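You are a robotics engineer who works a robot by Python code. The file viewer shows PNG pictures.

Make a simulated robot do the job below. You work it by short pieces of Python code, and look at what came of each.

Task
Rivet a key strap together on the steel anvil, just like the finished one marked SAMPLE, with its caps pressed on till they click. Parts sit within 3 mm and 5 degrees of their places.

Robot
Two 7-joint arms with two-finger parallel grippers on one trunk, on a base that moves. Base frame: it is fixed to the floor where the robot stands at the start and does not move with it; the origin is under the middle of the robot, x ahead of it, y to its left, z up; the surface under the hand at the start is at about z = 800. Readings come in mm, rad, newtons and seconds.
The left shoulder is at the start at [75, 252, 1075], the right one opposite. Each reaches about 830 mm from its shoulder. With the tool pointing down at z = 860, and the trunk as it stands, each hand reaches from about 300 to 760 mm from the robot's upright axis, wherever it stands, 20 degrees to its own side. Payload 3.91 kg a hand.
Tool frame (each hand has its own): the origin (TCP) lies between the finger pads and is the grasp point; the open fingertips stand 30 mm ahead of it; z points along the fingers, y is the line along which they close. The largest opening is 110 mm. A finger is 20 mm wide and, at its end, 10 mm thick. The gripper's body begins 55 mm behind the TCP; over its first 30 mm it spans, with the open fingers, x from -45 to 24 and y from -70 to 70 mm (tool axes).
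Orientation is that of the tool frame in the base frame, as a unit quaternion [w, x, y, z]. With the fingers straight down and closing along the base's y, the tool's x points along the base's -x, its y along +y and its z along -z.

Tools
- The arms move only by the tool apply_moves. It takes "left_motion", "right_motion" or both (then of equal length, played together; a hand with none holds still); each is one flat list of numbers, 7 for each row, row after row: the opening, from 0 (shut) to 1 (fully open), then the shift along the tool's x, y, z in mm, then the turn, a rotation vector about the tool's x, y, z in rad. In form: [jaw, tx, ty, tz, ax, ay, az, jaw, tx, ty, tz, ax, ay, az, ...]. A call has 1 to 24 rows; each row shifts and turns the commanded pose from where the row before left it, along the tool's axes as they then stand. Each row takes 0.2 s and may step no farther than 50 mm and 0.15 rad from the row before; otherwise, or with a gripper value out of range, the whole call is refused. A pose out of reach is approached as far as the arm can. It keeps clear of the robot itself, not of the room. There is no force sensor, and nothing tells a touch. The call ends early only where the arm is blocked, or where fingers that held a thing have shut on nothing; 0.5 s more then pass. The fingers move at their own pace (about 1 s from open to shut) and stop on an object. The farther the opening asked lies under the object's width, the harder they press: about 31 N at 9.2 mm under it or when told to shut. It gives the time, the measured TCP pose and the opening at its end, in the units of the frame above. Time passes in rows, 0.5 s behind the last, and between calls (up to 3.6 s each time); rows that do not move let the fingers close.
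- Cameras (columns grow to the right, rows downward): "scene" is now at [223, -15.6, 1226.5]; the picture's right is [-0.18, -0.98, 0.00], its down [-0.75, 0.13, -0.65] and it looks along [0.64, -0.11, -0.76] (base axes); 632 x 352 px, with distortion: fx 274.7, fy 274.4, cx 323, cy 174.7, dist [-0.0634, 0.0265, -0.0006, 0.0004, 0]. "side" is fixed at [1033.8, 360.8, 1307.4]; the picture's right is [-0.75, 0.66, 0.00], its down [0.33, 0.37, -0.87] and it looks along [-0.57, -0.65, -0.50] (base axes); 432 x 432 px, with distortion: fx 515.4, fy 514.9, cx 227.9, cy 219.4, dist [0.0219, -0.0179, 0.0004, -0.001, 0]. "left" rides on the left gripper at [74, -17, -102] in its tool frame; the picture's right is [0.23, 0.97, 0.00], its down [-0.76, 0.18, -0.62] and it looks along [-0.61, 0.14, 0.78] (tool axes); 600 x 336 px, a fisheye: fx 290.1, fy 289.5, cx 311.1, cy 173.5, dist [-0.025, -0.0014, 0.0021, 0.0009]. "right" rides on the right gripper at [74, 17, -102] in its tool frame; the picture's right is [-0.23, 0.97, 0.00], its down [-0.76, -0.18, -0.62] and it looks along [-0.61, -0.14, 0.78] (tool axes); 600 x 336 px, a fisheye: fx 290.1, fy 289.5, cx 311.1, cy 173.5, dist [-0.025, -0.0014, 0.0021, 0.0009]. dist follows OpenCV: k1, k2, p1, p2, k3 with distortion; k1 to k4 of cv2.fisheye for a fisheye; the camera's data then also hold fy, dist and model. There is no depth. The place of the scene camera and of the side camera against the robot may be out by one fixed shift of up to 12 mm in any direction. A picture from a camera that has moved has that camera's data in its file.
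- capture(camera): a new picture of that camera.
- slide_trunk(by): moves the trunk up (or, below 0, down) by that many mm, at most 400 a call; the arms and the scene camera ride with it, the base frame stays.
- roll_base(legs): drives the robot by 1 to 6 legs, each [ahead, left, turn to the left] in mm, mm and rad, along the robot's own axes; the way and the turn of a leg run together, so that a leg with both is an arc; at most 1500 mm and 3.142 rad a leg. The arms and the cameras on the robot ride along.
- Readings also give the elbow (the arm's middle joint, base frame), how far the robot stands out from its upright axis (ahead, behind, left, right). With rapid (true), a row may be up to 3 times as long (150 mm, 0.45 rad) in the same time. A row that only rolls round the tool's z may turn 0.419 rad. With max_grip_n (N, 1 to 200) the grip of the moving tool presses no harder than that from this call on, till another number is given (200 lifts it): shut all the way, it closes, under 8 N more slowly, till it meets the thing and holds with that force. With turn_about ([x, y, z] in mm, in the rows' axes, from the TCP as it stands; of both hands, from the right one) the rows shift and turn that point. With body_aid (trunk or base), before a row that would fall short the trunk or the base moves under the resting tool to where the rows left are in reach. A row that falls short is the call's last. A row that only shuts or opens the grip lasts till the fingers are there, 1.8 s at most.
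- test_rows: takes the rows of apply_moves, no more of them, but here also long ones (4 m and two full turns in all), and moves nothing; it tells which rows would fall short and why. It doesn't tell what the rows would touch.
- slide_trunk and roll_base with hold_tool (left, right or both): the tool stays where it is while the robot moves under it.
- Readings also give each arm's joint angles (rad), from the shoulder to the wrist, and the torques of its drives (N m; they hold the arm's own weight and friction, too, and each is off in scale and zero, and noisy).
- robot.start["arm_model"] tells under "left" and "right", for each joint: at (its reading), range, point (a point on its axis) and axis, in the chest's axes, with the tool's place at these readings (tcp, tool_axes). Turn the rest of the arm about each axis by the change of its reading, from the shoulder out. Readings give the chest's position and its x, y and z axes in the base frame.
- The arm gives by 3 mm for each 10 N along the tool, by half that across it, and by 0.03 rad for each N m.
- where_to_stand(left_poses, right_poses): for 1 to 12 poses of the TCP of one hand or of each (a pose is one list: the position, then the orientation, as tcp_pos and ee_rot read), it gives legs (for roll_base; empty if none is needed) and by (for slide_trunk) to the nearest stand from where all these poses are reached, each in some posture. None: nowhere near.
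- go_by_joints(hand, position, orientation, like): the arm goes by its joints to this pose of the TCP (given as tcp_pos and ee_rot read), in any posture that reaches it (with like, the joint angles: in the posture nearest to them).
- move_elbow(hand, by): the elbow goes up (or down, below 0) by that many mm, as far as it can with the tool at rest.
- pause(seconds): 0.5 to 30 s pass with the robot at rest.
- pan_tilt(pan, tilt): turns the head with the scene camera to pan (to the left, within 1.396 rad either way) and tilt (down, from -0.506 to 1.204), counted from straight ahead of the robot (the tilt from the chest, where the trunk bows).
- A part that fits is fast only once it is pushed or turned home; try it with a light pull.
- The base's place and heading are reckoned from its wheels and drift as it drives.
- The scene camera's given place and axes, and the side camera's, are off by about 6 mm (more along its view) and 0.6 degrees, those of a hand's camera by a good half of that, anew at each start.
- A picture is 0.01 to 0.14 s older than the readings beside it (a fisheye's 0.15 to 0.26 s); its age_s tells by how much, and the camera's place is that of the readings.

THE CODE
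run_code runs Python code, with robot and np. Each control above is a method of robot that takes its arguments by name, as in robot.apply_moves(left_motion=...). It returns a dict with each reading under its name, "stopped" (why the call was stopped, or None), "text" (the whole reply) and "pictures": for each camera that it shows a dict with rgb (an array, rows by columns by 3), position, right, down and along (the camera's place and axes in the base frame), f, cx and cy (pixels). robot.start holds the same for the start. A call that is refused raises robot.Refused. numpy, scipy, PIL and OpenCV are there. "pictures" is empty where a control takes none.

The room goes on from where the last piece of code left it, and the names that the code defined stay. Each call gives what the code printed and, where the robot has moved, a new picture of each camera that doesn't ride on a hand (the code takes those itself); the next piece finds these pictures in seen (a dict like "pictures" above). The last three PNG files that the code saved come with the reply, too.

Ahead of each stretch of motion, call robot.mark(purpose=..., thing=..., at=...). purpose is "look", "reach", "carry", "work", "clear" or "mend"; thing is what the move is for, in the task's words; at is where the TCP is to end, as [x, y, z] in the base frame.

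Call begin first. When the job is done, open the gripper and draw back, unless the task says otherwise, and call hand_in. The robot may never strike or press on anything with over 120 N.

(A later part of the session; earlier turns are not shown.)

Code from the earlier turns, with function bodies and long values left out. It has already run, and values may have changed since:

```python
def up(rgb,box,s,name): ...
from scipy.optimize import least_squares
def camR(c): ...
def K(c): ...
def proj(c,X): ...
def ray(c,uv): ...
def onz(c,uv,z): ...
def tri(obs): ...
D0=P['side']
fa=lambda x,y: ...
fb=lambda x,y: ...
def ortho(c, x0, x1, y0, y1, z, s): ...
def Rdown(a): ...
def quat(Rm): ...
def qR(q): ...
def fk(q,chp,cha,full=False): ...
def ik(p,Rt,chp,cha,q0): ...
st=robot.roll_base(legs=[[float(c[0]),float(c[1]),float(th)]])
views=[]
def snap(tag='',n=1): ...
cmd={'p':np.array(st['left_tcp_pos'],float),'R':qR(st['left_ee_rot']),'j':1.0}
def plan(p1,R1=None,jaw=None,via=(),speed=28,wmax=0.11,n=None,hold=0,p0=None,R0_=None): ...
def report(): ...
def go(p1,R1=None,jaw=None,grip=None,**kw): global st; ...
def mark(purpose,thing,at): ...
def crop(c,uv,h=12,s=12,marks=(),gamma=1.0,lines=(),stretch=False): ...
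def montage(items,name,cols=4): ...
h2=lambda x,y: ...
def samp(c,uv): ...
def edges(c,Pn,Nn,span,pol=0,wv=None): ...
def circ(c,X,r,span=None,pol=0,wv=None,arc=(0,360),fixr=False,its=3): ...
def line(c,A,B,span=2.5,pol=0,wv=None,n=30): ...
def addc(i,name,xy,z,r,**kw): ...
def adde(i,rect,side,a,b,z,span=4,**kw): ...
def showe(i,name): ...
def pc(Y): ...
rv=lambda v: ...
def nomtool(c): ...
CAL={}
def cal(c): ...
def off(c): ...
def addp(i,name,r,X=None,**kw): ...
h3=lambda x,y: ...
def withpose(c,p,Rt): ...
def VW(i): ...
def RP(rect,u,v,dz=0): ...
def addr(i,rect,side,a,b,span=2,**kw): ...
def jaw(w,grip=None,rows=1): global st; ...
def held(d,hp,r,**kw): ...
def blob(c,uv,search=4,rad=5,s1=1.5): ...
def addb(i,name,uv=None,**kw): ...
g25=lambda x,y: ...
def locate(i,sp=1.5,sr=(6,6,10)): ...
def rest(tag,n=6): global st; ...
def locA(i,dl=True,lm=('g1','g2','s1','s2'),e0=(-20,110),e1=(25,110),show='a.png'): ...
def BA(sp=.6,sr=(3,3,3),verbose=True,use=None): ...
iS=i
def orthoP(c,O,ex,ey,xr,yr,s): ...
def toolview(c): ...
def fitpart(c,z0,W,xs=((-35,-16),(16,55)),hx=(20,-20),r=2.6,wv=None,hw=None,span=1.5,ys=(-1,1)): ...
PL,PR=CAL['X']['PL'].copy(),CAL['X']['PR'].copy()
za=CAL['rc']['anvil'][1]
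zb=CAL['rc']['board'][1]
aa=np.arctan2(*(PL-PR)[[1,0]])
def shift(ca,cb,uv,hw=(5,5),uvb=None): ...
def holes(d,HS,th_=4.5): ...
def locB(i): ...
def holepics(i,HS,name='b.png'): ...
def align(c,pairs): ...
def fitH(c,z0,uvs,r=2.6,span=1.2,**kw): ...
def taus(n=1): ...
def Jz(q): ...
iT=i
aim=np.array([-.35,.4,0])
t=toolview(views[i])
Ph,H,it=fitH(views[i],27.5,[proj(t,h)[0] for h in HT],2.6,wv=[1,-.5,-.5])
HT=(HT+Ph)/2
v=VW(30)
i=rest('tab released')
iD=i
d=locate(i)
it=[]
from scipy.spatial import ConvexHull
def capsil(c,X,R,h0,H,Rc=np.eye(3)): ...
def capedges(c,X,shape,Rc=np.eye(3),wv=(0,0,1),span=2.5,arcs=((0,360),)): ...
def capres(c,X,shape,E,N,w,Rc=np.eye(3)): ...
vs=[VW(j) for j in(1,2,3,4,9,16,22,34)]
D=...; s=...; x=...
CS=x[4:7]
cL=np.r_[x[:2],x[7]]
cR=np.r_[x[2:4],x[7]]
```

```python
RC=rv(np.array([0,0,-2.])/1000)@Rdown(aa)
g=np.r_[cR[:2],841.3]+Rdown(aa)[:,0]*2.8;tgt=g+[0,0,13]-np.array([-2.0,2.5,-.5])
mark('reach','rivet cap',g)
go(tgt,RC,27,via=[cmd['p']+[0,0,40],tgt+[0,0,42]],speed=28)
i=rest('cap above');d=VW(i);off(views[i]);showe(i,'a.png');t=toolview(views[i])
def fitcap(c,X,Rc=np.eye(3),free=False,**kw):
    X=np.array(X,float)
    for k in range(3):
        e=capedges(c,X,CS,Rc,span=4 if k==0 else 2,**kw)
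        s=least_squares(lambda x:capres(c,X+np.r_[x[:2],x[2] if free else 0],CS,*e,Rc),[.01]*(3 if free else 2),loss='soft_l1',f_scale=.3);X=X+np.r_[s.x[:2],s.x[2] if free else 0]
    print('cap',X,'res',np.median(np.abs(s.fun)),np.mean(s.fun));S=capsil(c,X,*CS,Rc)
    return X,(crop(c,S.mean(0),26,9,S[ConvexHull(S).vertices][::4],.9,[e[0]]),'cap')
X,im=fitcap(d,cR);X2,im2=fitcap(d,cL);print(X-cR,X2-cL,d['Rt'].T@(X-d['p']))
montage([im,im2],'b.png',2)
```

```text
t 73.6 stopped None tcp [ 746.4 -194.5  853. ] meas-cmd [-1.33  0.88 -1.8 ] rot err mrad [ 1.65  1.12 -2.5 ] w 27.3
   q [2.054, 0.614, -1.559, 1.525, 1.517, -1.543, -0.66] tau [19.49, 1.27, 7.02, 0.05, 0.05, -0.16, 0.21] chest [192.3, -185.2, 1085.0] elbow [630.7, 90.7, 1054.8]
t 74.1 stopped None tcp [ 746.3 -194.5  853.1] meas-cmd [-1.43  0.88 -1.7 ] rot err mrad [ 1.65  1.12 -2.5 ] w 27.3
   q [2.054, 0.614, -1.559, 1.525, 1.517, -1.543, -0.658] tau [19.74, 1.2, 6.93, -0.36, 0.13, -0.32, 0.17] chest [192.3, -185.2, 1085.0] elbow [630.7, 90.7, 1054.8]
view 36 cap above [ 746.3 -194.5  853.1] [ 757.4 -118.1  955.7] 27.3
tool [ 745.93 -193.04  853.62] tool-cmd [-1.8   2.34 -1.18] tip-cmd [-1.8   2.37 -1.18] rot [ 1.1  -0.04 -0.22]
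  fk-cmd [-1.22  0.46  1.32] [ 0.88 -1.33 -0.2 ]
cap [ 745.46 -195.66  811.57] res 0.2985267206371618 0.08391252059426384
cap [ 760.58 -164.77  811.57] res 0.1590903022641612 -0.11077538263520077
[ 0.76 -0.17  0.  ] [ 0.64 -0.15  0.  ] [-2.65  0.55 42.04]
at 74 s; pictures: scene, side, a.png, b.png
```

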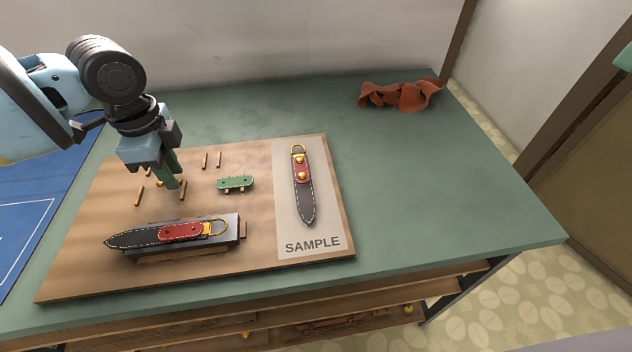

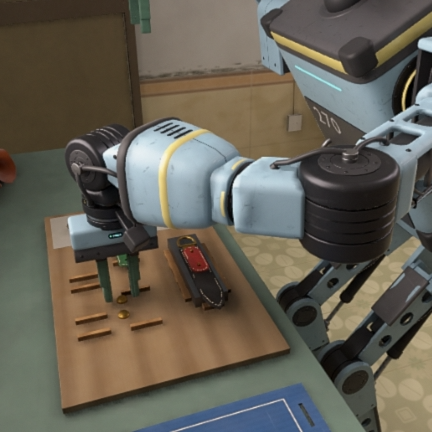

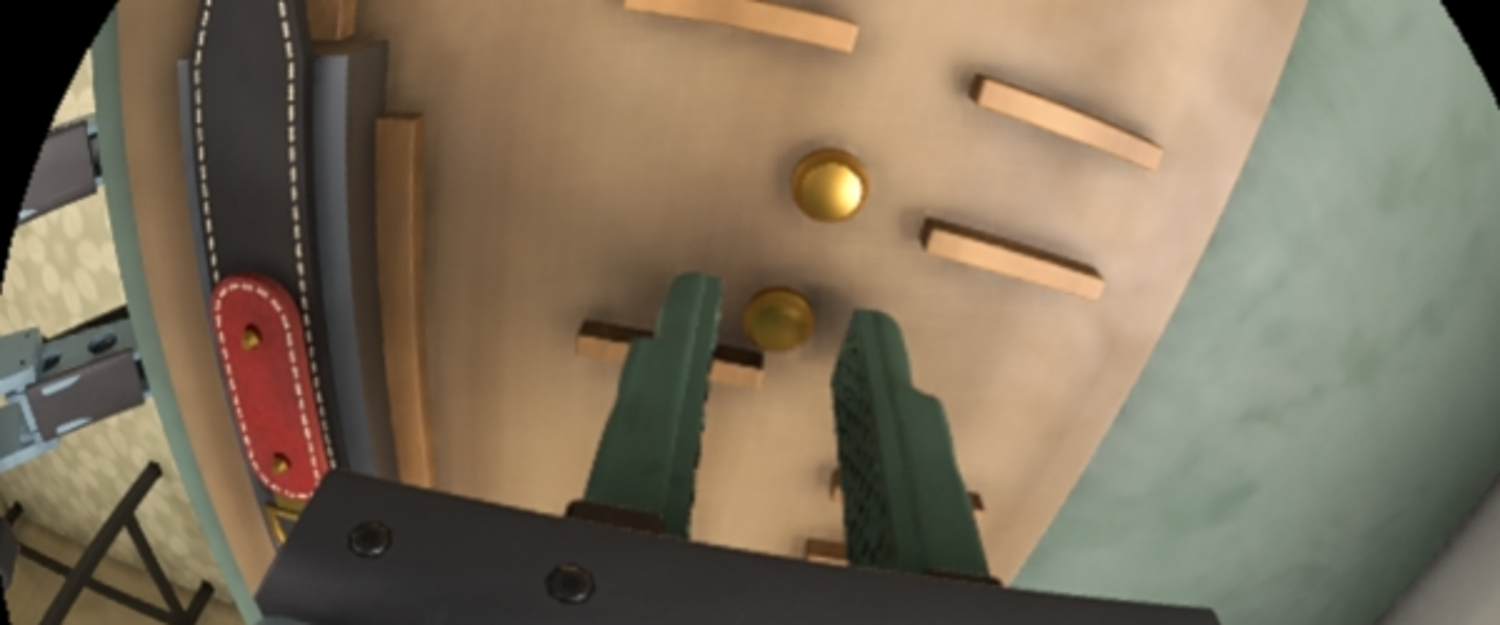

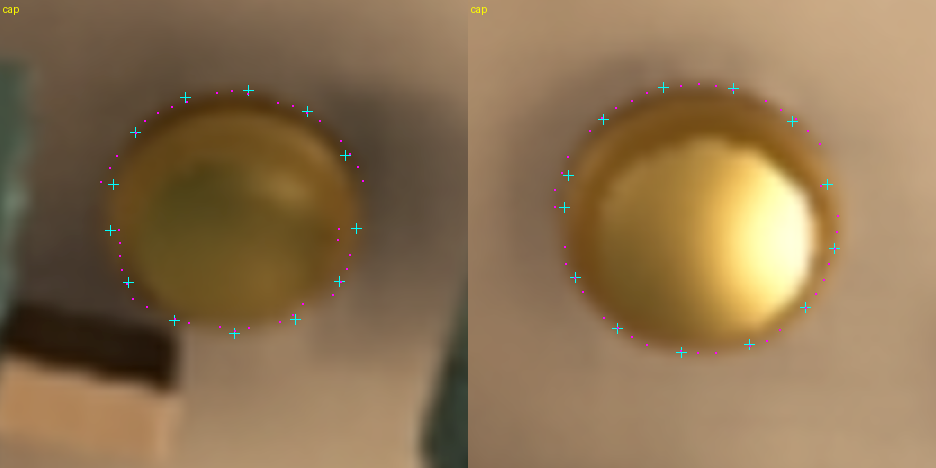

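```python
rl=[d['Rt'].T@(onz(d,g25(*u),z)-d['p']) for u,z in[((740,347),810.4),((740,364),816.4)]];print(rl)
assert rl[0][0]<-11.5
lat=cmd['R']@[0,.55,0];lat[2]=0
go(cmd['p']+lat+[0,0,-12.0],jaw=23,n=4)
c=snap('cap around',2)
jaw(0,25)
i=rest('cap gripped');off(views[i]);t=toolview(views[i]);iK=i
FL=np.diag([1,-1,-1.])
hc,im=fitcap(t,[-2.7,0,29.6],FL,wv=(-.6,0,1),arcs=((40,130),(220,330)))
crop(t,[312,125],40,12,gamma=.7).save('a.png');montage([im],'b.png',1)
```

```text
[array([-14.04,  -6.22,  43.21]), array([-14.98,  -5.73,  37.2 ])]
t 75.2 stopped None tcp [ 747.1 -194.1  842.6] meas-cmd [-1.14  1.48 -0.2 ] rot err mrad [ 1.65  1.12 -2.5 ] w 24.0
   q [2.047, 0.611, -1.585, 1.515, 1.513, -1.513, -0.663] tau [19.66, 0.68, 7.29, -0.25, 0.11, -0.29, 0.18] chest [193.2, -184.7, 1084.4] elbow [633.5, 92.5, 1050.3]
view 37 cap around [ 747.1 -194.1  842.6] [ 758.  -119.   944.5] 24.0
t 76.2 stopped None tcp [ 747.1 -194.1  842.5] meas-cmd [-1.14  1.48 -0.3 ] rot err mrad [ 1.65  1.12 -2.5 ] w 14.9
   q [2.047, 0.611, -1.585, 1.515, 1.513, -1.513, -0.663] tau [19.8, 0.66, 6.87, -0.22, 0.11, -0.29, 0.2] chest [193.1, -184.7, 1084.4] elbow [633.5, 92.5, 1050.3]
t 76.7 stopped None tcp [ 747.1 -194.1  842.5] meas-cmd [-1.14  1.48 -0.3 ] rot err mrad [ 1.65  1.12 -2.5 ] w 14.9
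   q [2.047, 0.611, -1.585, 1.515, 1.513, -1.513, -0.663] tau [19.87, 0.82, 7.07, -0.04, 0.13, -0.33, 0.18] chest [193.1, -184.7, 1084.4] elbow [633.5, 92.5, 1050.3]
view 38 cap gripped [ 747.1 -194.1  842.5] [ 757.9 -119.   944.4] 14.9
tool [ 746.13 -193.97  842.37] tool-cmd [-2.11  1.61 -0.43] tip-cmd [-2.18  1.63 -0.43] rot [ 0.7   2.33 -0.99]
  fk-cmd [-0.4   0.91  0.97] [ 1.49 -1.19  0.1 ]
cap [-2.12 -0.56 29.6 ] res 0.48861329047423396 0.40825592430332197
at 77 s; pictures: scene, side, a.png, b.png
```

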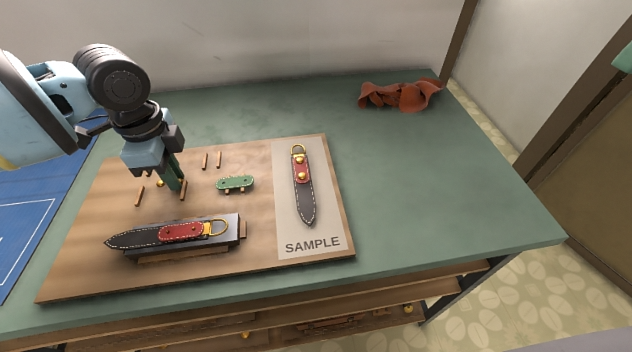

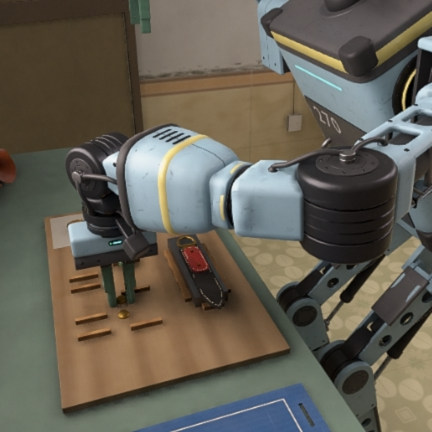

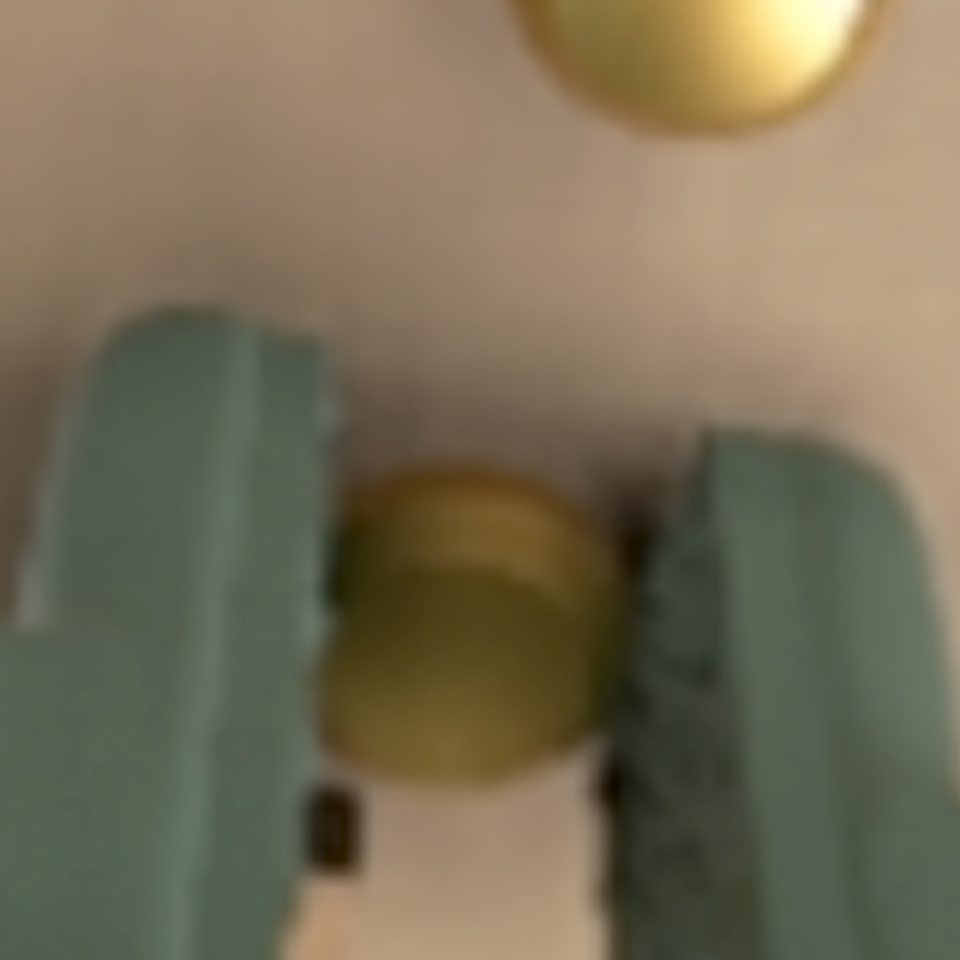

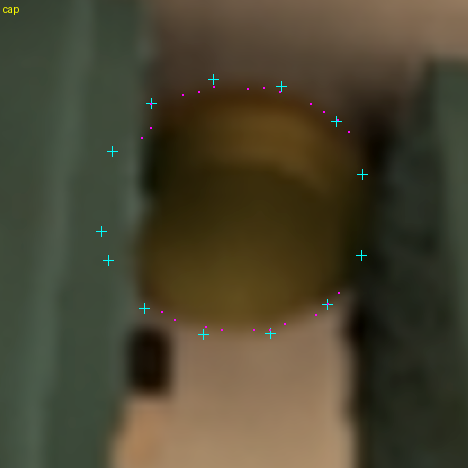

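```python
it=[addb(i,n,rad=8) for n in('r2','r3')];addr(i,'board',1,30,130,3);dd=locate(i);fitcap(dd,cL)
hc=np.array([-2.8,0,30.8]);aim=np.array([-.2,.75,0]);biasA=np.array([-2.3,2.3,-0.4])
tgt=np.r_[PR[:2],za]+aim+[0,0,13.7+2.5+32]-Rdown(aa)[:,0]*hc[0]-biasA
mark('carry','rivet cap',tgt-[0,0,6])
RD=rv(np.array([-1.5,0,0])/1000)@RC
go(tgt,RD,via=[cmd['p']+[0,0,58],tgt+[0,0,24]],speed=26)
i=rest('cap hover');t=toolview(views[i]);d=locB(i)
h_,im=fitcap(t,hc,FL,wv=(1,-1.5,1),arcs=((40,130),(220,330)))
print(d['p']+d['Rt']@hc-PR)
showe(i,'a.png');montage([im,(crop(t,[312,120],40,5.85,gamma=.7),'')],'b.png',2)
```

```text
edge 38 board 1 [ 0.42 -0.16  0.  ] [ 0.39 -0.15  0.  ] 30
loc 38 [ 0.3   0.48 -0.1   0.24  3.59 -6.19] {'prior': 0.9, 'r2': 1.6, 'r3': 6.7, ('board', 1, 0): 1.1}
  p [ 746.43 -193.49  842.27] p-cmd [-1.82  2.09 -0.53] rot [ 0.94  5.92 -7.19]
cap [ 759.81 -165.01  811.57] res 0.0908813787459124 0.04306174241022888
t 79.4 stopped None tcp [ 612.1 -197.6  875.7] meas-cmd [-1.47  1.8  -1.81] rot err mrad [3.15 1.12 0.28] w 14.9
   q [2.091, 0.668, -1.56, 2.014, 1.548, -1.576, -0.225] tau [17.02, 0.22, 6.75, -0.07, 0.01, -0.21, 0.2] chest [193.2, -184.7, 1084.2] elbow [628.6, 107.7, 1067.0]
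t 79.9 stopped None tcp [ 612.  -197.8  876. ] meas-cmd [-1.57  1.6  -1.51] rot err mrad [ 3.15  1.12 -2.5 ] w 14.9
   q [2.093, 0.668, -1.559, 2.014, 1.548, -1.576, -0.225] tau [17.45, 0.43, 6.76, -0.47, 0.16, -0.34, 0.16] chest [193.1, -184.7, 1084.2] elbow [628.6, 107.7, 1067.0]
view 39 cap hover [ 612.  -197.8  876. ] [ 622.4 -123.4  979.1] 14.9
edge 39 board 0 [-0.05  0.02  0.  ] [ 0.32 -0.12  0.  ] 26
edge 39 anvil 0 [ 0.23 -0.09  0.  ] [-0.01  0.01  0.  ] 19
loc 39 [ 0.18  0.48 -0.19  2.1   1.14  1.92] {'prior': 0.6, 'g1': 0.1, 'r2': 0.1, 'r3': 0.1, ('board', 0, 0): 0.6, ('anvil', 0, 1): 1.0}
  p [ 611.13 -197.9   876.86] p-cmd [-2.44  1.5  -0.66] rot [4.25 0.45 1.09]
edge 39 board 1 [ 0.28 -0.11  0.  ] [ 0.72 -0.28  0.  ] 30
loc 39 [ 0.25  0.3  -0.15  2.87  2.59  2.53] {'prior': 0.7, 'g1': 0.1, 'r2': 0.4, 'r3': 0.5, ('board', 0, 0): 0.5, ('anvil', 0, 1): 1.1, ('board', 1, 2): 0.8}
  p [ 611.2  -198.08  876.9 ] p-cmd [-2.37  1.32 -0.62] rot [5.03 1.9  1.71]
cap [-4.86  0.51 30.8 ] res 0.12555645493881684 0.012882241223143848
[-0.33 -0.12 17.23]
at 80 s; pictures: scene, side, a.png, b.png
```

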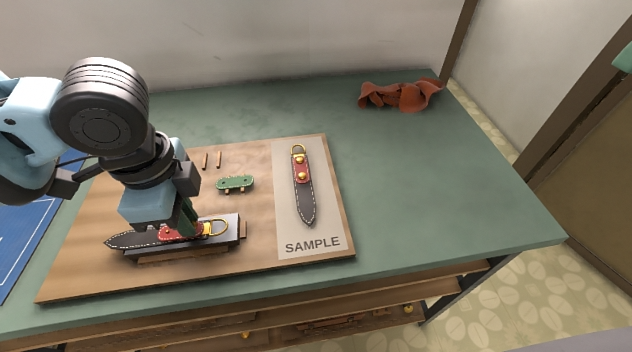

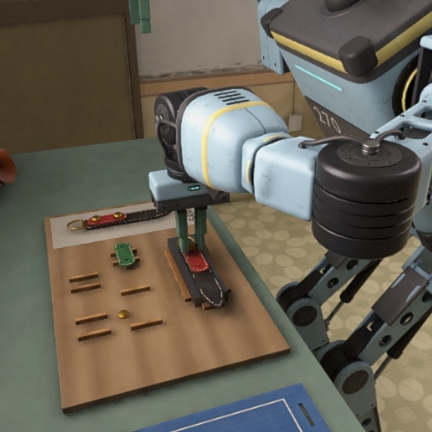

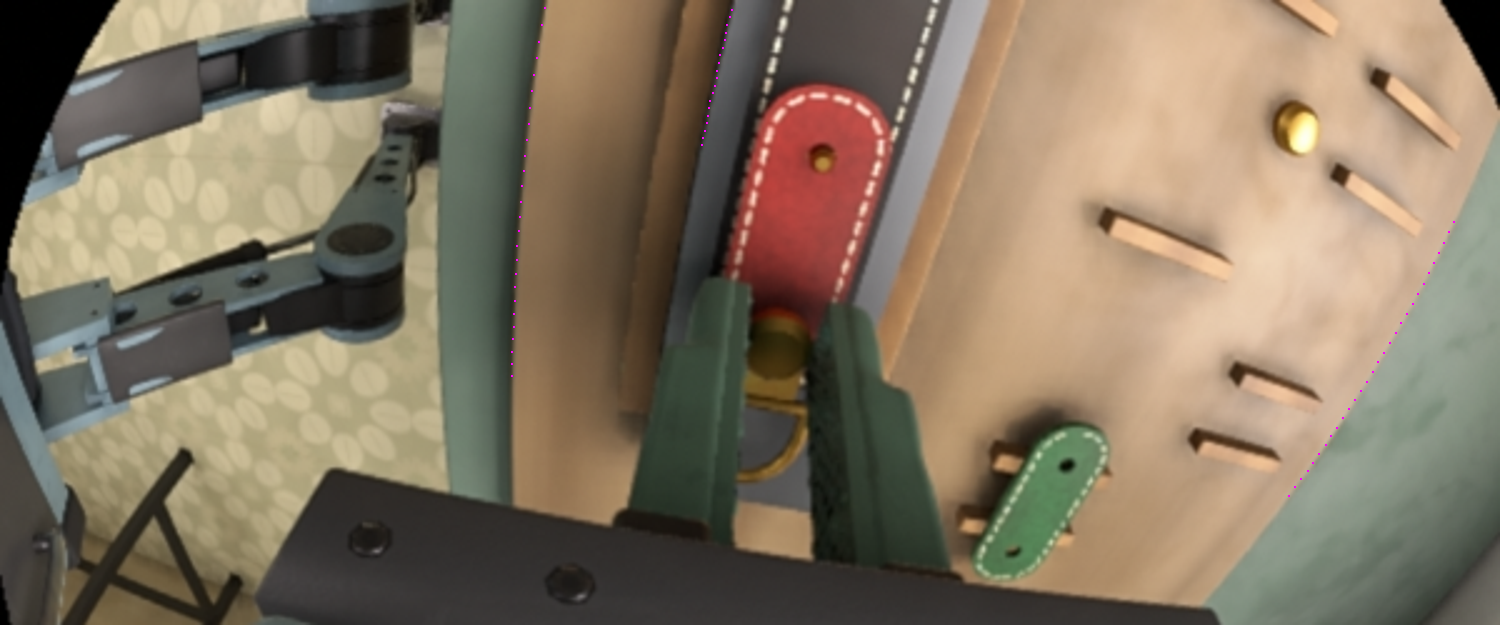

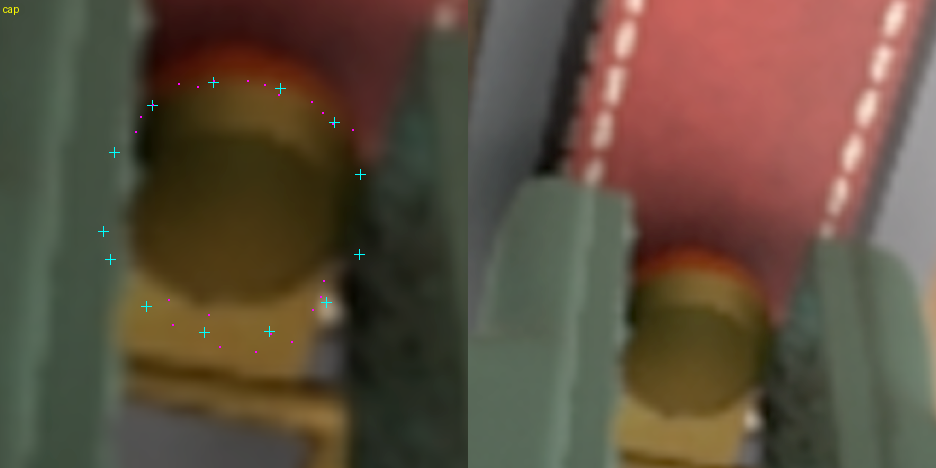

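```python
def outline(c,X,Rc=np.eye(3)):
    S=capsil(c,X,*CS,Rc);return S[ConvexHull(S).vertices]
o=outline(t,hc,FL)
X,rr,E,e=circ(d,np.r_[(PL+aim)[:2],za+13.3],1.4,span=.8,wv=[0,-1,0]);print('tip',X-PL,rr);uvL=proj(d,X)[0]
d35=VW(iD);X35=circ(d35,np.r_[(PL+aim)[:2],za+13.3],1.4,span=.8,wv=[0,-1,0])[0];print(tri([(d,uvL),(d35,proj(d35,X35)[0])]),PL)
montage([(crop(views[j],o.mean(0),22,10,gamma=.6,lines=[o]),str(j)) for j in(iK,i)]+[(crop(d,uvL,11,20,[uvL],.8,[proj(d,E)]),'tip')],'a.png',3)
```

```text
tip [-0.4   0.17 13.4 ] 1.4356046150217245
(array([ 624.73, -164.45,  837.94]), [array([0., 0.]), array([-0., -0.])]) [ 625.07 -163.33  828.81]
at 80 s; pictures: a.png
```

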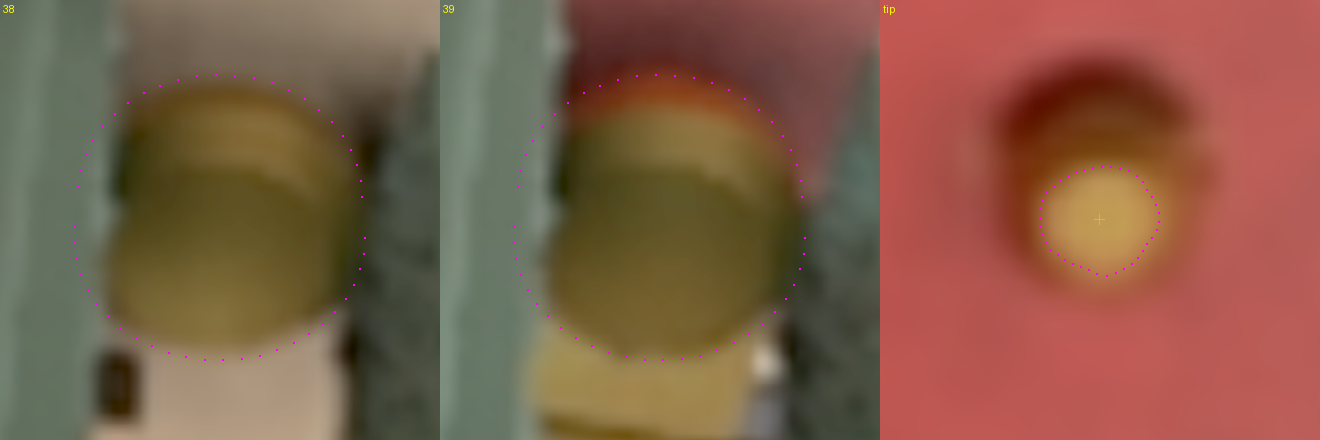

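```python
def capchk(tag,hc,Pp,ref=True):
    i=rest(tag);d=locB(i);e=d['p']+d['Rt']@hc-Pp
    if ref:
        X=circ(d,np.r_[PL[:2]+[-.3,.4],za+13.3],1.4,span=.8,wv=[0,-1,0])[0];print('tipL',X-PL)
    print('cap-post',e);t=toolview(views[i]);o=outline(t,hc,FL)
    montage([(crop(t,o.mean(0),22,11,gamma=.6,lines=[o]),tag),(crop(t,[312,125],80,3,gamma=.8),'')],'a.png',2);return i,d
print(Jz(st['left_joint angles']).T)
go(cmd['p']+[0,0,-4.8],rv(np.array([-3,-1.5,0])/1000)@cmd['R'],n=4)
i,d=capchk('cap on',hc,PR)
```

```text
[[ 0.21  0.24  0.07 -0.31 -0.22 -0.03 -0.  ]
 [-0.08  0.32 -0.21  0.01  0.03 -0.22 -0.  ]
 [ 0.38 -0.    0.32  0.01 -0.   -0.   -0.  ]]
t 81.0 stopped None tcp [ 612.  -198.2  871.8] meas-cmd [-1.57  1.2  -0.91] rot err mrad [ 6.16  2.62 -2.5 ] w 14.9
   q [2.084, 0.668, -1.564, 2.012, 1.539, -1.571, -0.227] tau [16.82, 0.16, 6.35, -0.27, 0.07, -0.3, 0.2] chest [193.2, -184.7, 1084.2] elbow [628.6, 108.5, 1063.8]
t 81.5 stopped None tcp [ 612.  -198.3  871.8] meas-cmd [-1.57  1.1  -0.91] rot err mrad [ 6.16  2.62 -2.5 ] w 14.9
   q [2.084, 0.668, -1.564, 2.012, 1.539, -1.571, -0.227] tau [16.82, 0.18, 6.84, -0.06, 0.13, -0.28, 0.18] chest [193.2, -184.7, 1084.2] elbow [628.0, 110.9, 1063.6]
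view 40 cap on [ 612.  -198.3  871.8] [ 623.8 -122.7  975.6] 14.9
edge 40 board 0 [ 0.54 -0.21  0.  ] [ 0.4  -0.15  0.  ] 26
edge 40 anvil 0 [ 0.79 -0.31  0.  ] [ 0.44 -0.17  0.  ] 20
loc 40 [-0.92  0.02 -1.01  1.11 -0.5  -1.92] {'prior': 1.0, 'g1': 0.2, 'r2': 0.4, 'r3': 0.2, ('board', 0, 0): 0.8, ('anvil', 0, 1): 0.9}
  p [ 611.5  -197.59  872.48] p-cmd [-2.06  1.8  -0.24] rot [7.22 1.73 0.18]
edge 40 board 1 [ 0.21 -0.08  0.  ] [ 0.89 -0.35  0.  ] 30
loc 40 [-0.85 -0.15 -0.97  1.69  1.04 -1.26] {'prior': 0.9, 'g1': 0.1, 'r2': 0.7, 'r3': 0.5, ('board', 0, 0): 0.8, ('anvil', 0, 1): 1.0, ('board', 1, 2): 0.9}
  p [ 611.57 -197.77  872.52] p-cmd [-1.99  1.63 -0.2 ] rot [7.79 3.27 0.83]
tipL [-0.32  0.34 13.4 ]
cap-post [ 0.05  0.18 12.85]
at 82 s; pictures: scene, side, a.png
```

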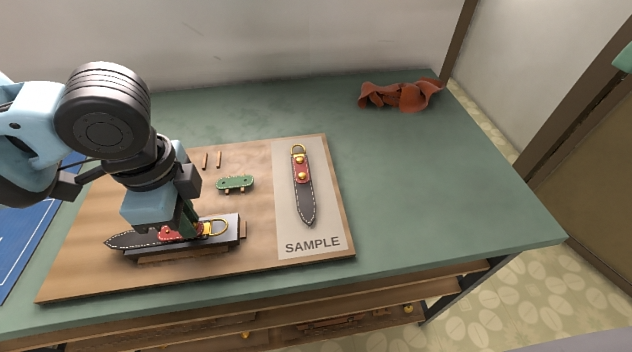

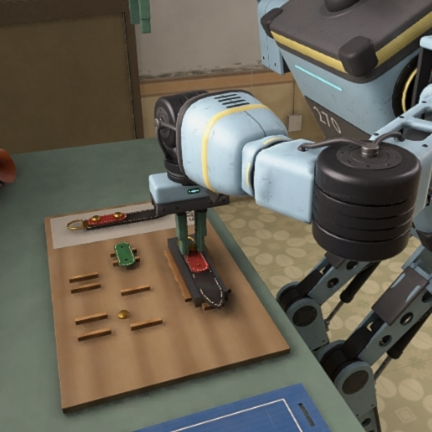

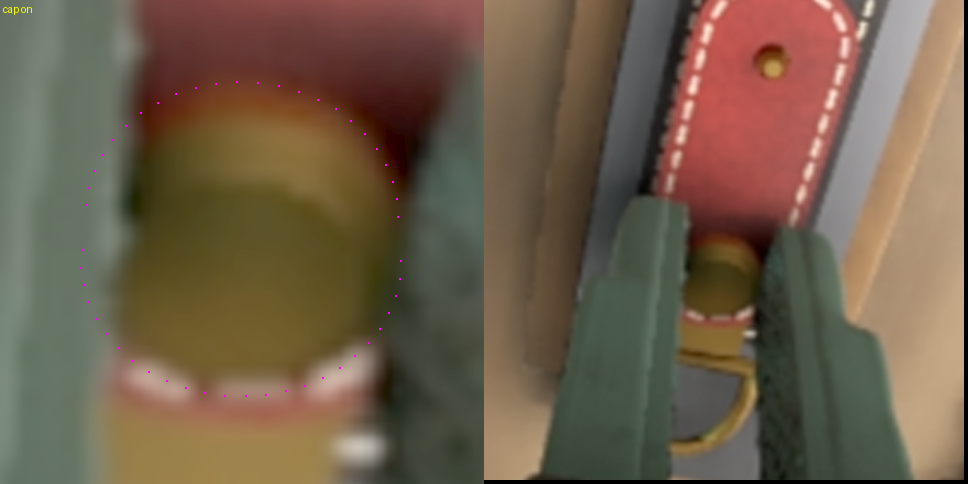

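```python
tau0=np.array([16.9,.45,6.75,-.25,.1,-.29,.19])
def force():
    J=Jz(st['left_joint angles']);w=1/np.array([.4,.4,.25,.25,.06,.05,.05]);f=np.linalg.lstsq(J*w[:,None],-(taus()-tau0)*w,rcond=None)[0];print('force on hand',f);return f
mark('work','rivet cap',cmd['p']+[0,0,-4])
go(cmd['p']+[-.25,0,-4],n=3);force()
i,d=capchk('cap push1',hc,PR);force()
```

```text
t 82.3 stopped None tcp [ 612.9 -199.   870.2] meas-cmd [-0.42  0.4   1.49] rot err mrad [ 4.5   1.49 -2.5 ] w 14.9
   q [2.079, 0.668, -1.566, 2.012, 1.532, -1.567, -0.227] tau [15.09, 0.64, 5.35, -0.31, 0.05, -0.13, 0.16] chest [192.9, -184.7, 1084.3] elbow [629.5, 109.2, 1062.3]
force on hand [-0.14  0.71  4.94]
t 82.8 stopped None tcp [ 612.  -199.4  869.4] meas-cmd [-1.32 -0.    0.69] rot err mrad [ 6.16  2.62 -2.5 ] w 14.9
   q [2.079, 0.668, -1.566, 2.012, 1.532, -1.567, -0.227] tau [16.04, 0.73, 5.72, -0.54, 0.1, -0.23, 0.15] chest [193.0, -184.7, 1084.3] elbow [631.1, 106.2, 1063.3]
view 41 cap push1 [ 612.  -199.4  869.4] [ 623.1 -122.2  971.6] 14.9
edge 41 board 0 [ 0.17 -0.07  0.  ] [ 0.07 -0.03  0.  ] 26
edge 41 anvil 0 [ 0.18 -0.07  0.  ] [-0.02  0.01  0.  ] 20
loc 41 [-0.3  -0.25 -0.01 -0.8  -0.02 -1.2 ] {'prior': 0.3, 'g1': 0.0, 'r2': 0.1, 'r3': 0.0, ('board', 0, 0): 1.1, ('anvil', 0, 1): 0.9}
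  p [ 611.35 -197.32  869.46] p-cmd [-1.97  2.07  0.74] rot [ 5.47  1.34 -1.22]
edge 41 board 1 [ 0.51 -0.2   0.  ] [ 1.08 -0.42  0.  ] 30
loc 41 [-0.22 -0.54  0.05  0.54  2.05 -0.2 ] {'prior': 0.5, 'g1': 0.3, 'r2': 0.4, 'r3': 0.8, ('board', 0, 0): 1.2, ('anvil', 0, 1): 1.0, ('board', 1, 2): 0.9}
  p [ 611.43 -197.62  869.52] p-cmd [-1.88  1.78  0.8 ] rot [ 6.81  3.41 -0.22]
tipL [-0.28  0.46 13.4 ]
cap-post [-0.1   0.3   9.85]
force on hand [-0.09  0.23  3.06]
at 83 s; pictures: scene, side, a.png
```

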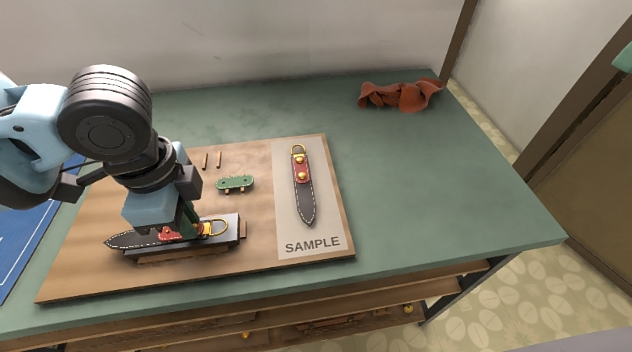

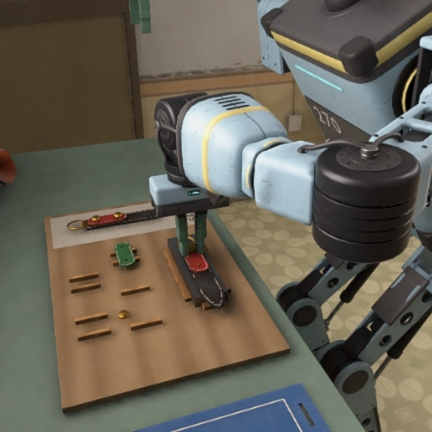

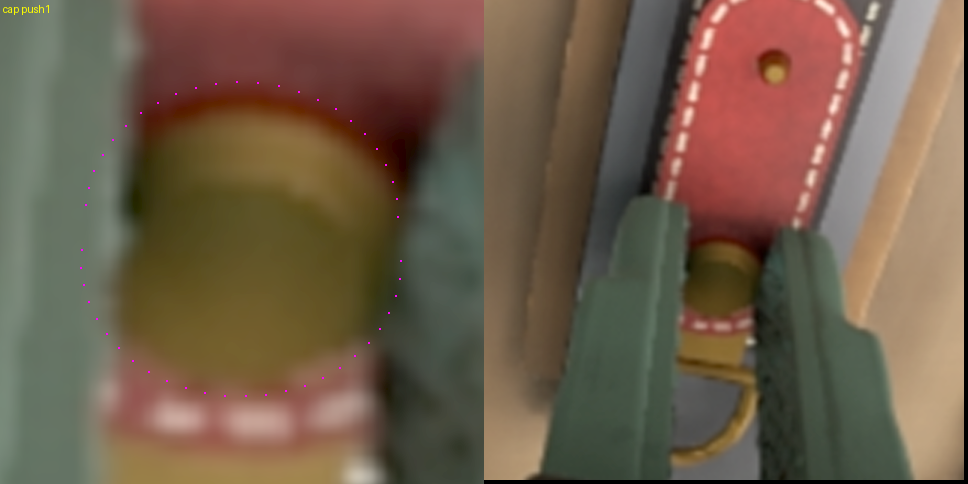

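```python
i1=i;zc0=cmd['p'][2]
mark('work','rivet cap',cmd['p']+[0,0,-1])
go(cmd['p']+[0,0,-11],n=6,grip=40);force()
i,d=capchk('cap push2',hc,PR);force()
t=toolview(views[i]);o=outline(t,hc,FL)
montage([(crop(views[j],o.mean(0),26,11,gamma=.6,lines=[o]),str(j)) for j in(i1,i)],'b.png',2)
```

```text
t 84.2 stopped None tcp [ 611.  -199.7  869.6] meas-cmd [-2.32 -0.3  11.89] rot err mrad [-0.46 -1.87  0.28] w 14.9
   q [2.072, 0.672, -1.564, 2.014, 1.524, -1.56, -0.229] tau [7.42, 0.73, -0.47, -1.35, -0.38, 0.16, 0.12] chest [192.0, -184.4, 1084.1] elbow [627.6, 108.3, 1062.8]
force on hand [-1.98  2.5  25.37]
t 84.7 stopped None tcp [ 611.  -199.7  869.6] meas-cmd [-2.32 -0.3  11.89] rot err mrad [-0.46 -1.87  0.28] w 14.9
   q [2.072, 0.672, -1.564, 2.012, 1.524, -1.56, -0.229] tau [8.06, 0.45, -0.64, -0.87, -0.33, 0.06, 0.23] chest [192.0, -184.4, 1084.1] elbow [627.6, 108.3, 1062.8]
view 42 cap push2 [ 611.  -199.7  869.6] [ 623.  -121.9  971.2] 14.9
edge 42 board 0 [ 0.16 -0.06  0.  ] [ 0.16 -0.06  0.  ] 26
edge 42 anvil 0 [ 0.53 -0.21  0.  ] [ 0.24 -0.09  0.  ] 20
loc 42 [-0.59 -0.07 -0.82  0.1  -0.98  0.18] {'prior': 0.7, 'g1': 0.1, 'r2': 0.0, 'r3': 0.2, ('board', 0, 0): 1.0, ('anvil', 0, 1): 1.0}
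  p [ 611.19 -197.64  868.81] p-cmd [-2.13  1.76 11.1 ] rot [-1.51 -2.78 -1.11]
edge 42 board 1 [ 0.43 -0.17  0.  ] [ 0.95 -0.37  0.  ] 30
loc 42 [-0.52 -0.31 -0.76  1.13  0.84  1.01] {'prior': 0.7, 'g1': 0.2, 'r2': 0.4, 'r3': 0.7, ('board', 0, 0): 1.1, ('anvil', 0, 1): 1.1, ('board', 1, 2): 0.9}
  p [ 611.26 -197.87  868.86] p-cmd [-2.05  1.52 11.15] rot [-0.48 -0.95 -0.28]
tipL [-0.29  0.38 13.4 ]
cap-post [-0.14 -0.18  9.22]
force on hand [-1.68  2.   24.69]
at 85 s; pictures: scene, side, a.png, b.png
```

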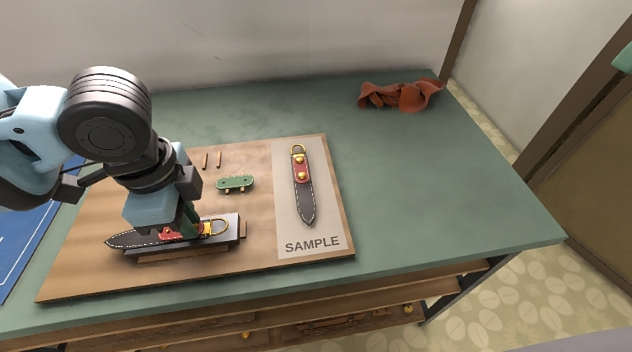

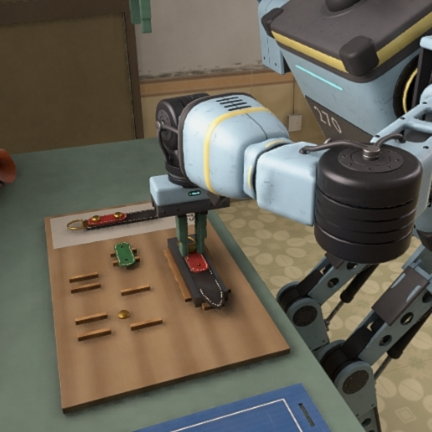

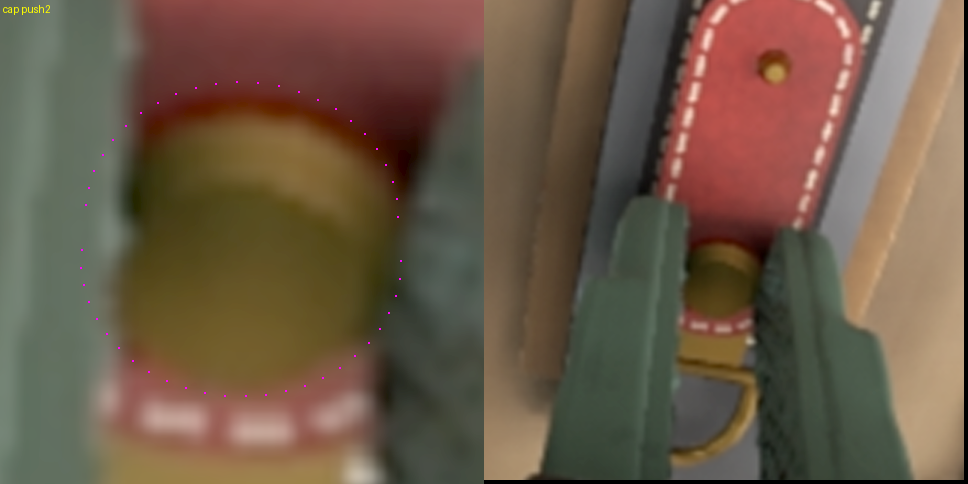

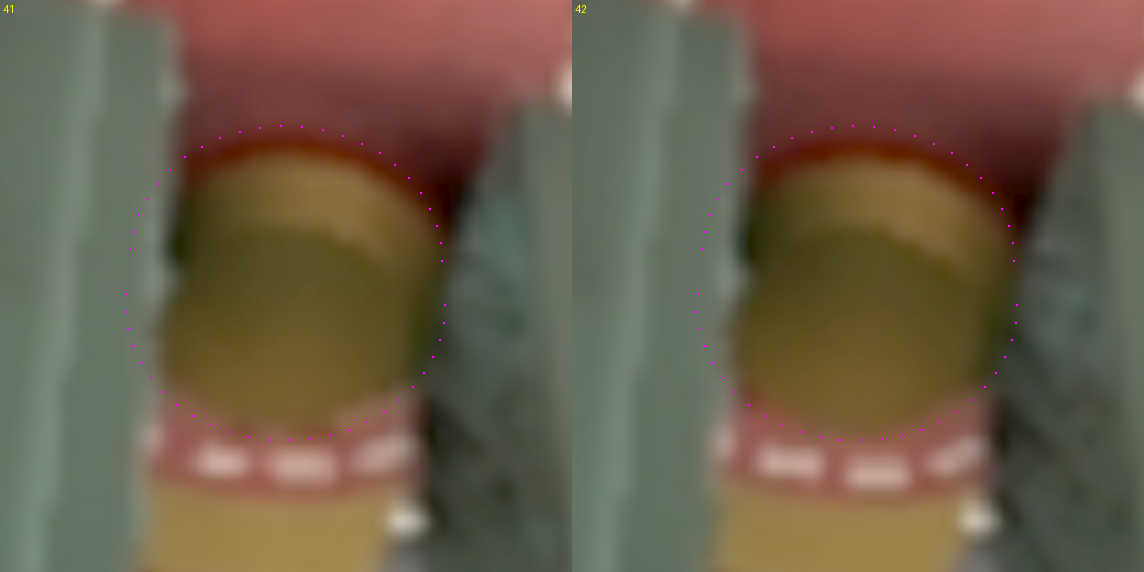

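```python
i2=i
go(cmd['p']+[0,0,-9],n=5);force()
i,d=capchk('cap push3',hc,PR);force();i3=i
montage([(crop(views[j],o.mean(0),26,8,gamma=.6,lines=[o]),str(j)) for j in(i1,i2,i)],'b.png',3)
```

```text
t 85.9 stopped None tcp [ 610.9 -199.7  869.5] meas-cmd [-2.42 -0.3  20.79] rot err mrad [-3.77 -4.12 -2.49] w 14.9
   q [2.07, 0.668, -1.562, 2.011, 1.52, -1.562, -0.23] tau [0.49, -1.19, -6.43, -1.03, -0.48, 1.11, 0.17] chest [191.6, -184.3, 1084.1] elbow [630.1, 112.4, 1061.1]
force on hand [-1.72  6.97 45.87]
t 86.4 stopped None tcp [ 611.  -199.8  869.5] meas-cmd [-2.32 -0.4  20.79] rot err mrad [-3.77 -4.12 -2.49] w 14.9
   q [2.068, 0.668, -1.562, 2.009, 1.522, -1.564, -0.23] tau [1.44, -1.28, -6.19, -0.86, -0.38, 1.12, 0.23] chest [191.5, -184.3, 1084.0] elbow [630.1, 112.4, 1061.1]
view 43 cap push3 [ 611.  -199.8  869.5] [ 622.9 -122.2  971.2] 14.9
edge 43 board 0 [ 0.16 -0.06  0.  ] [ 0.27 -0.1   0.  ] 26
edge 43 anvil 0 [ 0.58 -0.23  0.  ] [ 0.36 -0.14  0.  ] 20
loc 43 [-0.64 -0.06 -0.84  0.32 -0.85  0.62] {'prior': 0.7, 'g1': 0.0, 'r2': 0.1, 'r3': 0.1, ('board', 0, 0): 0.9, ('anvil', 0, 1): 0.9}
  p [ 611.14 -197.81  868.68] p-cmd [-2.18  1.59 19.97] rot [-0.2  -3.93 -1.13]
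edge 43 board 1 [ 0.28 -0.11  0.  ] [ 0.89 -0.35  0.  ] 30
loc 43 [-0.58 -0.26 -0.8   1.05  0.71  1.32] {'prior': 0.7, 'g1': 0.1, 'r2': 0.2, 'r3': 0.7, ('board', 0, 0): 1.0, ('anvil', 0, 1): 0.9, ('board', 1, 2): 0.8}
  p [ 611.2  -198.    868.73] p-cmd [-2.12  1.39 20.01] rot [ 0.53 -2.37 -0.42]
tipL [-0.32  0.38 13.4 ]
cap-post [-0.16 -0.28  9.08]
force on hand [-1.15  6.78 44.29]
at 87 s; pictures: scene, side, a.png, b.png
```

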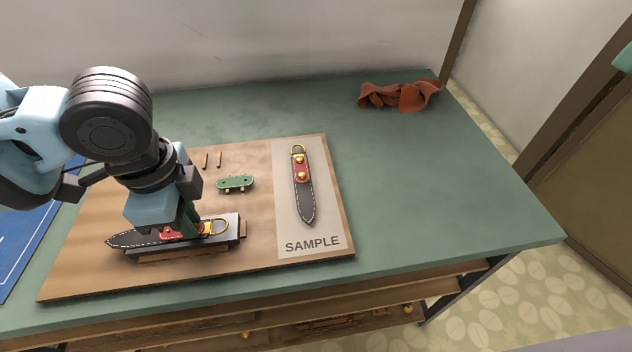

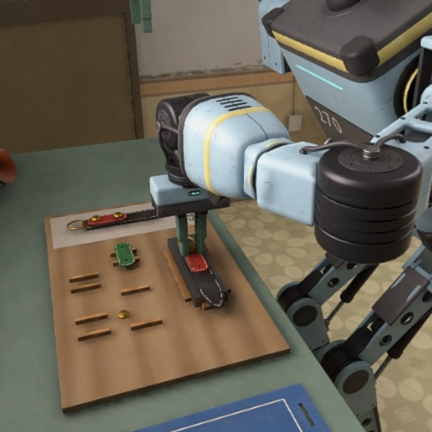

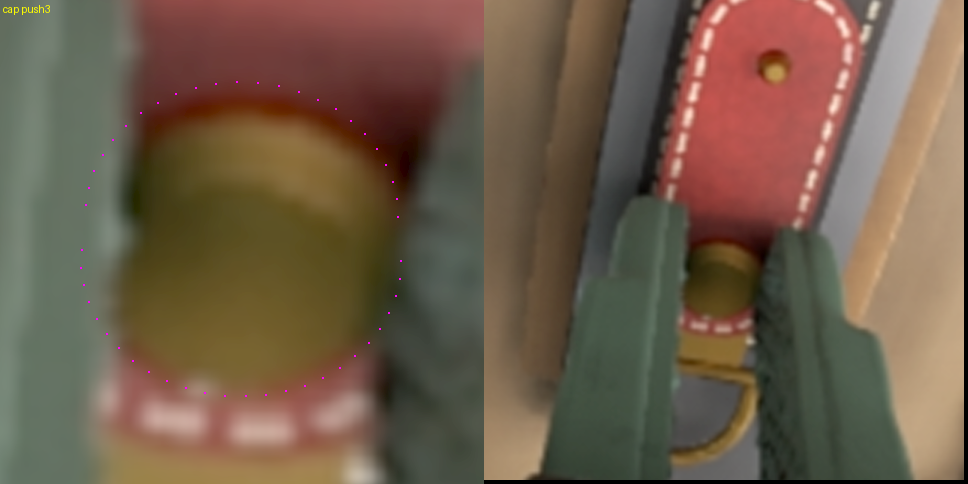

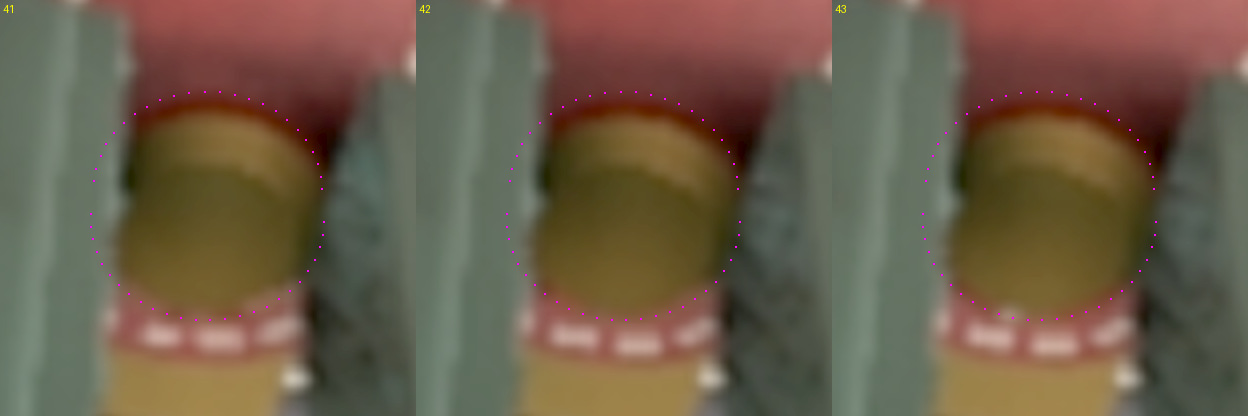

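```python
go(np.r_[cmd['p'][:2],871.4],n=7);force()
i,d=capchk('cap pull',hc,PR);force();i4=i
def tabshift(a,b,Xs):
    t=toolview(views[a])
    for X,hw in Xs:
        uv=proj(t,X)[0];s,e=shift(views[a],views[b],uv,hw);da,db=VW(a),VW(b);W=da['p']+da['Rt']@np.array(X,float)
        print(X,'seen',s,e,'if it stayed',proj(db,W)[0]-uv)
Xs=[([-14.5,0,31],(7,3)),([-27,2,34],(7,4)),([37,0,29],(7,7)),([48,0,31],(9,4)),([15,-11,31],(3,6)),([15,11,31],(3,6))]
tabshift(i3,i4,Xs)
montage([(crop(views[j],o.mean(0)+[0,10],36,6,gamma=.6,lines=[o]),str(j)) for j in(i1,i3,i4)],'b.png',3)
```

```text
t 88.5 stopped None tcp [ 611.  -199.   871.7] meas-cmd [-2.32  0.4   0.3 ] rot err mrad [ 2.32 -2.41 -2.49] w 14.9
   q [2.084, 0.668, -1.569, 2.016, 1.534, -1.564, -0.223] tau [16.82, 1.07, 7.09, -0.57, 0.12, -0.32, 0.17] chest [193.3, -184.6, 1084.8] elbow [627.0, 111.8, 1063.5]
force on hand [-0.08 -0.18 -0.65]
t 89.0 stopped None tcp [ 611.  -198.9  871.5] meas-cmd [-2.32  0.5   0.1 ] rot err mrad [ 3.97 -1.28 -2.49] w 14.9
   q [2.084, 0.668, -1.569, 2.016, 1.534, -1.564, -0.223] tau [16.72, 0.67, 6.8, -0.37, 0.09, -0.3, 0.15] chest [193.3, -184.6, 1084.8] elbow [630.3, 109.1, 1065.7]
view 44 cap pull [ 611.  -198.9  871.5] [ 623.1 -121.7  972.9] 14.9
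edge 44 board 0 [ 0.26 -0.1   0.  ] [ 0.23 -0.09  0.  ] 26
edge 44 anvil 0 [ 0.24 -0.1   0.  ] [-0.02  0.01  0.  ] 20
loc 44 [-0.52 -0.76  0.68 -2.15 -1.11  0.17] {'prior': 0.9, 'g1': 0.1, 'r2': 0.3, 'r3': 0.2, ('board', 0, 0): 0.7, ('anvil', 0, 1): 0.9}
  p [ 611.24 -197.55  871.59] p-cmd [-2.08  1.84  0.19] rot [ 1.94 -1.24 -0.5 ]
edge 44 board 1 [ 0.56 -0.22  0.  ] [ 0.93 -0.36  0.  ] 30
loc 44 [-0.43 -1.04  0.75 -0.7   0.86  1.07] {'prior': 0.9, 'g1': 0.4, 'r2': 0.7, 'r3': 0.5, ('board', 0, 0): 0.8, ('anvil', 0, 1): 1.0, ('board', 1, 2): 0.8}
  p [ 611.32 -197.84  871.66] p-cmd [-2.    1.56  0.26] rot [3.39 0.73 0.41]
tipL [-0.24  0.3  13.4 ]
cap-post [-0.13 -0.02 12.  ]
force on hand [-0.1  -0.04  0.09]
[-14.5, 0, 31] seen [-0.02  0.03] 0.18 if it stayed [ 0.1  -2.46]
[-27, 2, 34] seen [-0.28  0.4 ] 0.45 if it stayed [ 0.11 -2.49]
[37, 0, 29] seen [ 0.15 -0.89] 0.44 if it stayed [-0.28 -1.31]
[48, 0, 31] seen [ 0.19 -0.41] 0.17 if it stayed [-0.37 -0.85]
[15, -11, 31] seen [ 0.49 -0.57] 0.29 if it stayed [ 0.31 -1.89]
[15, 11, 31] seen [ 0.29 -0.58] 0.19 if it stayed [-0.42 -1.93]
at 89 s; pictures: scene, side, a.png, b.png
```

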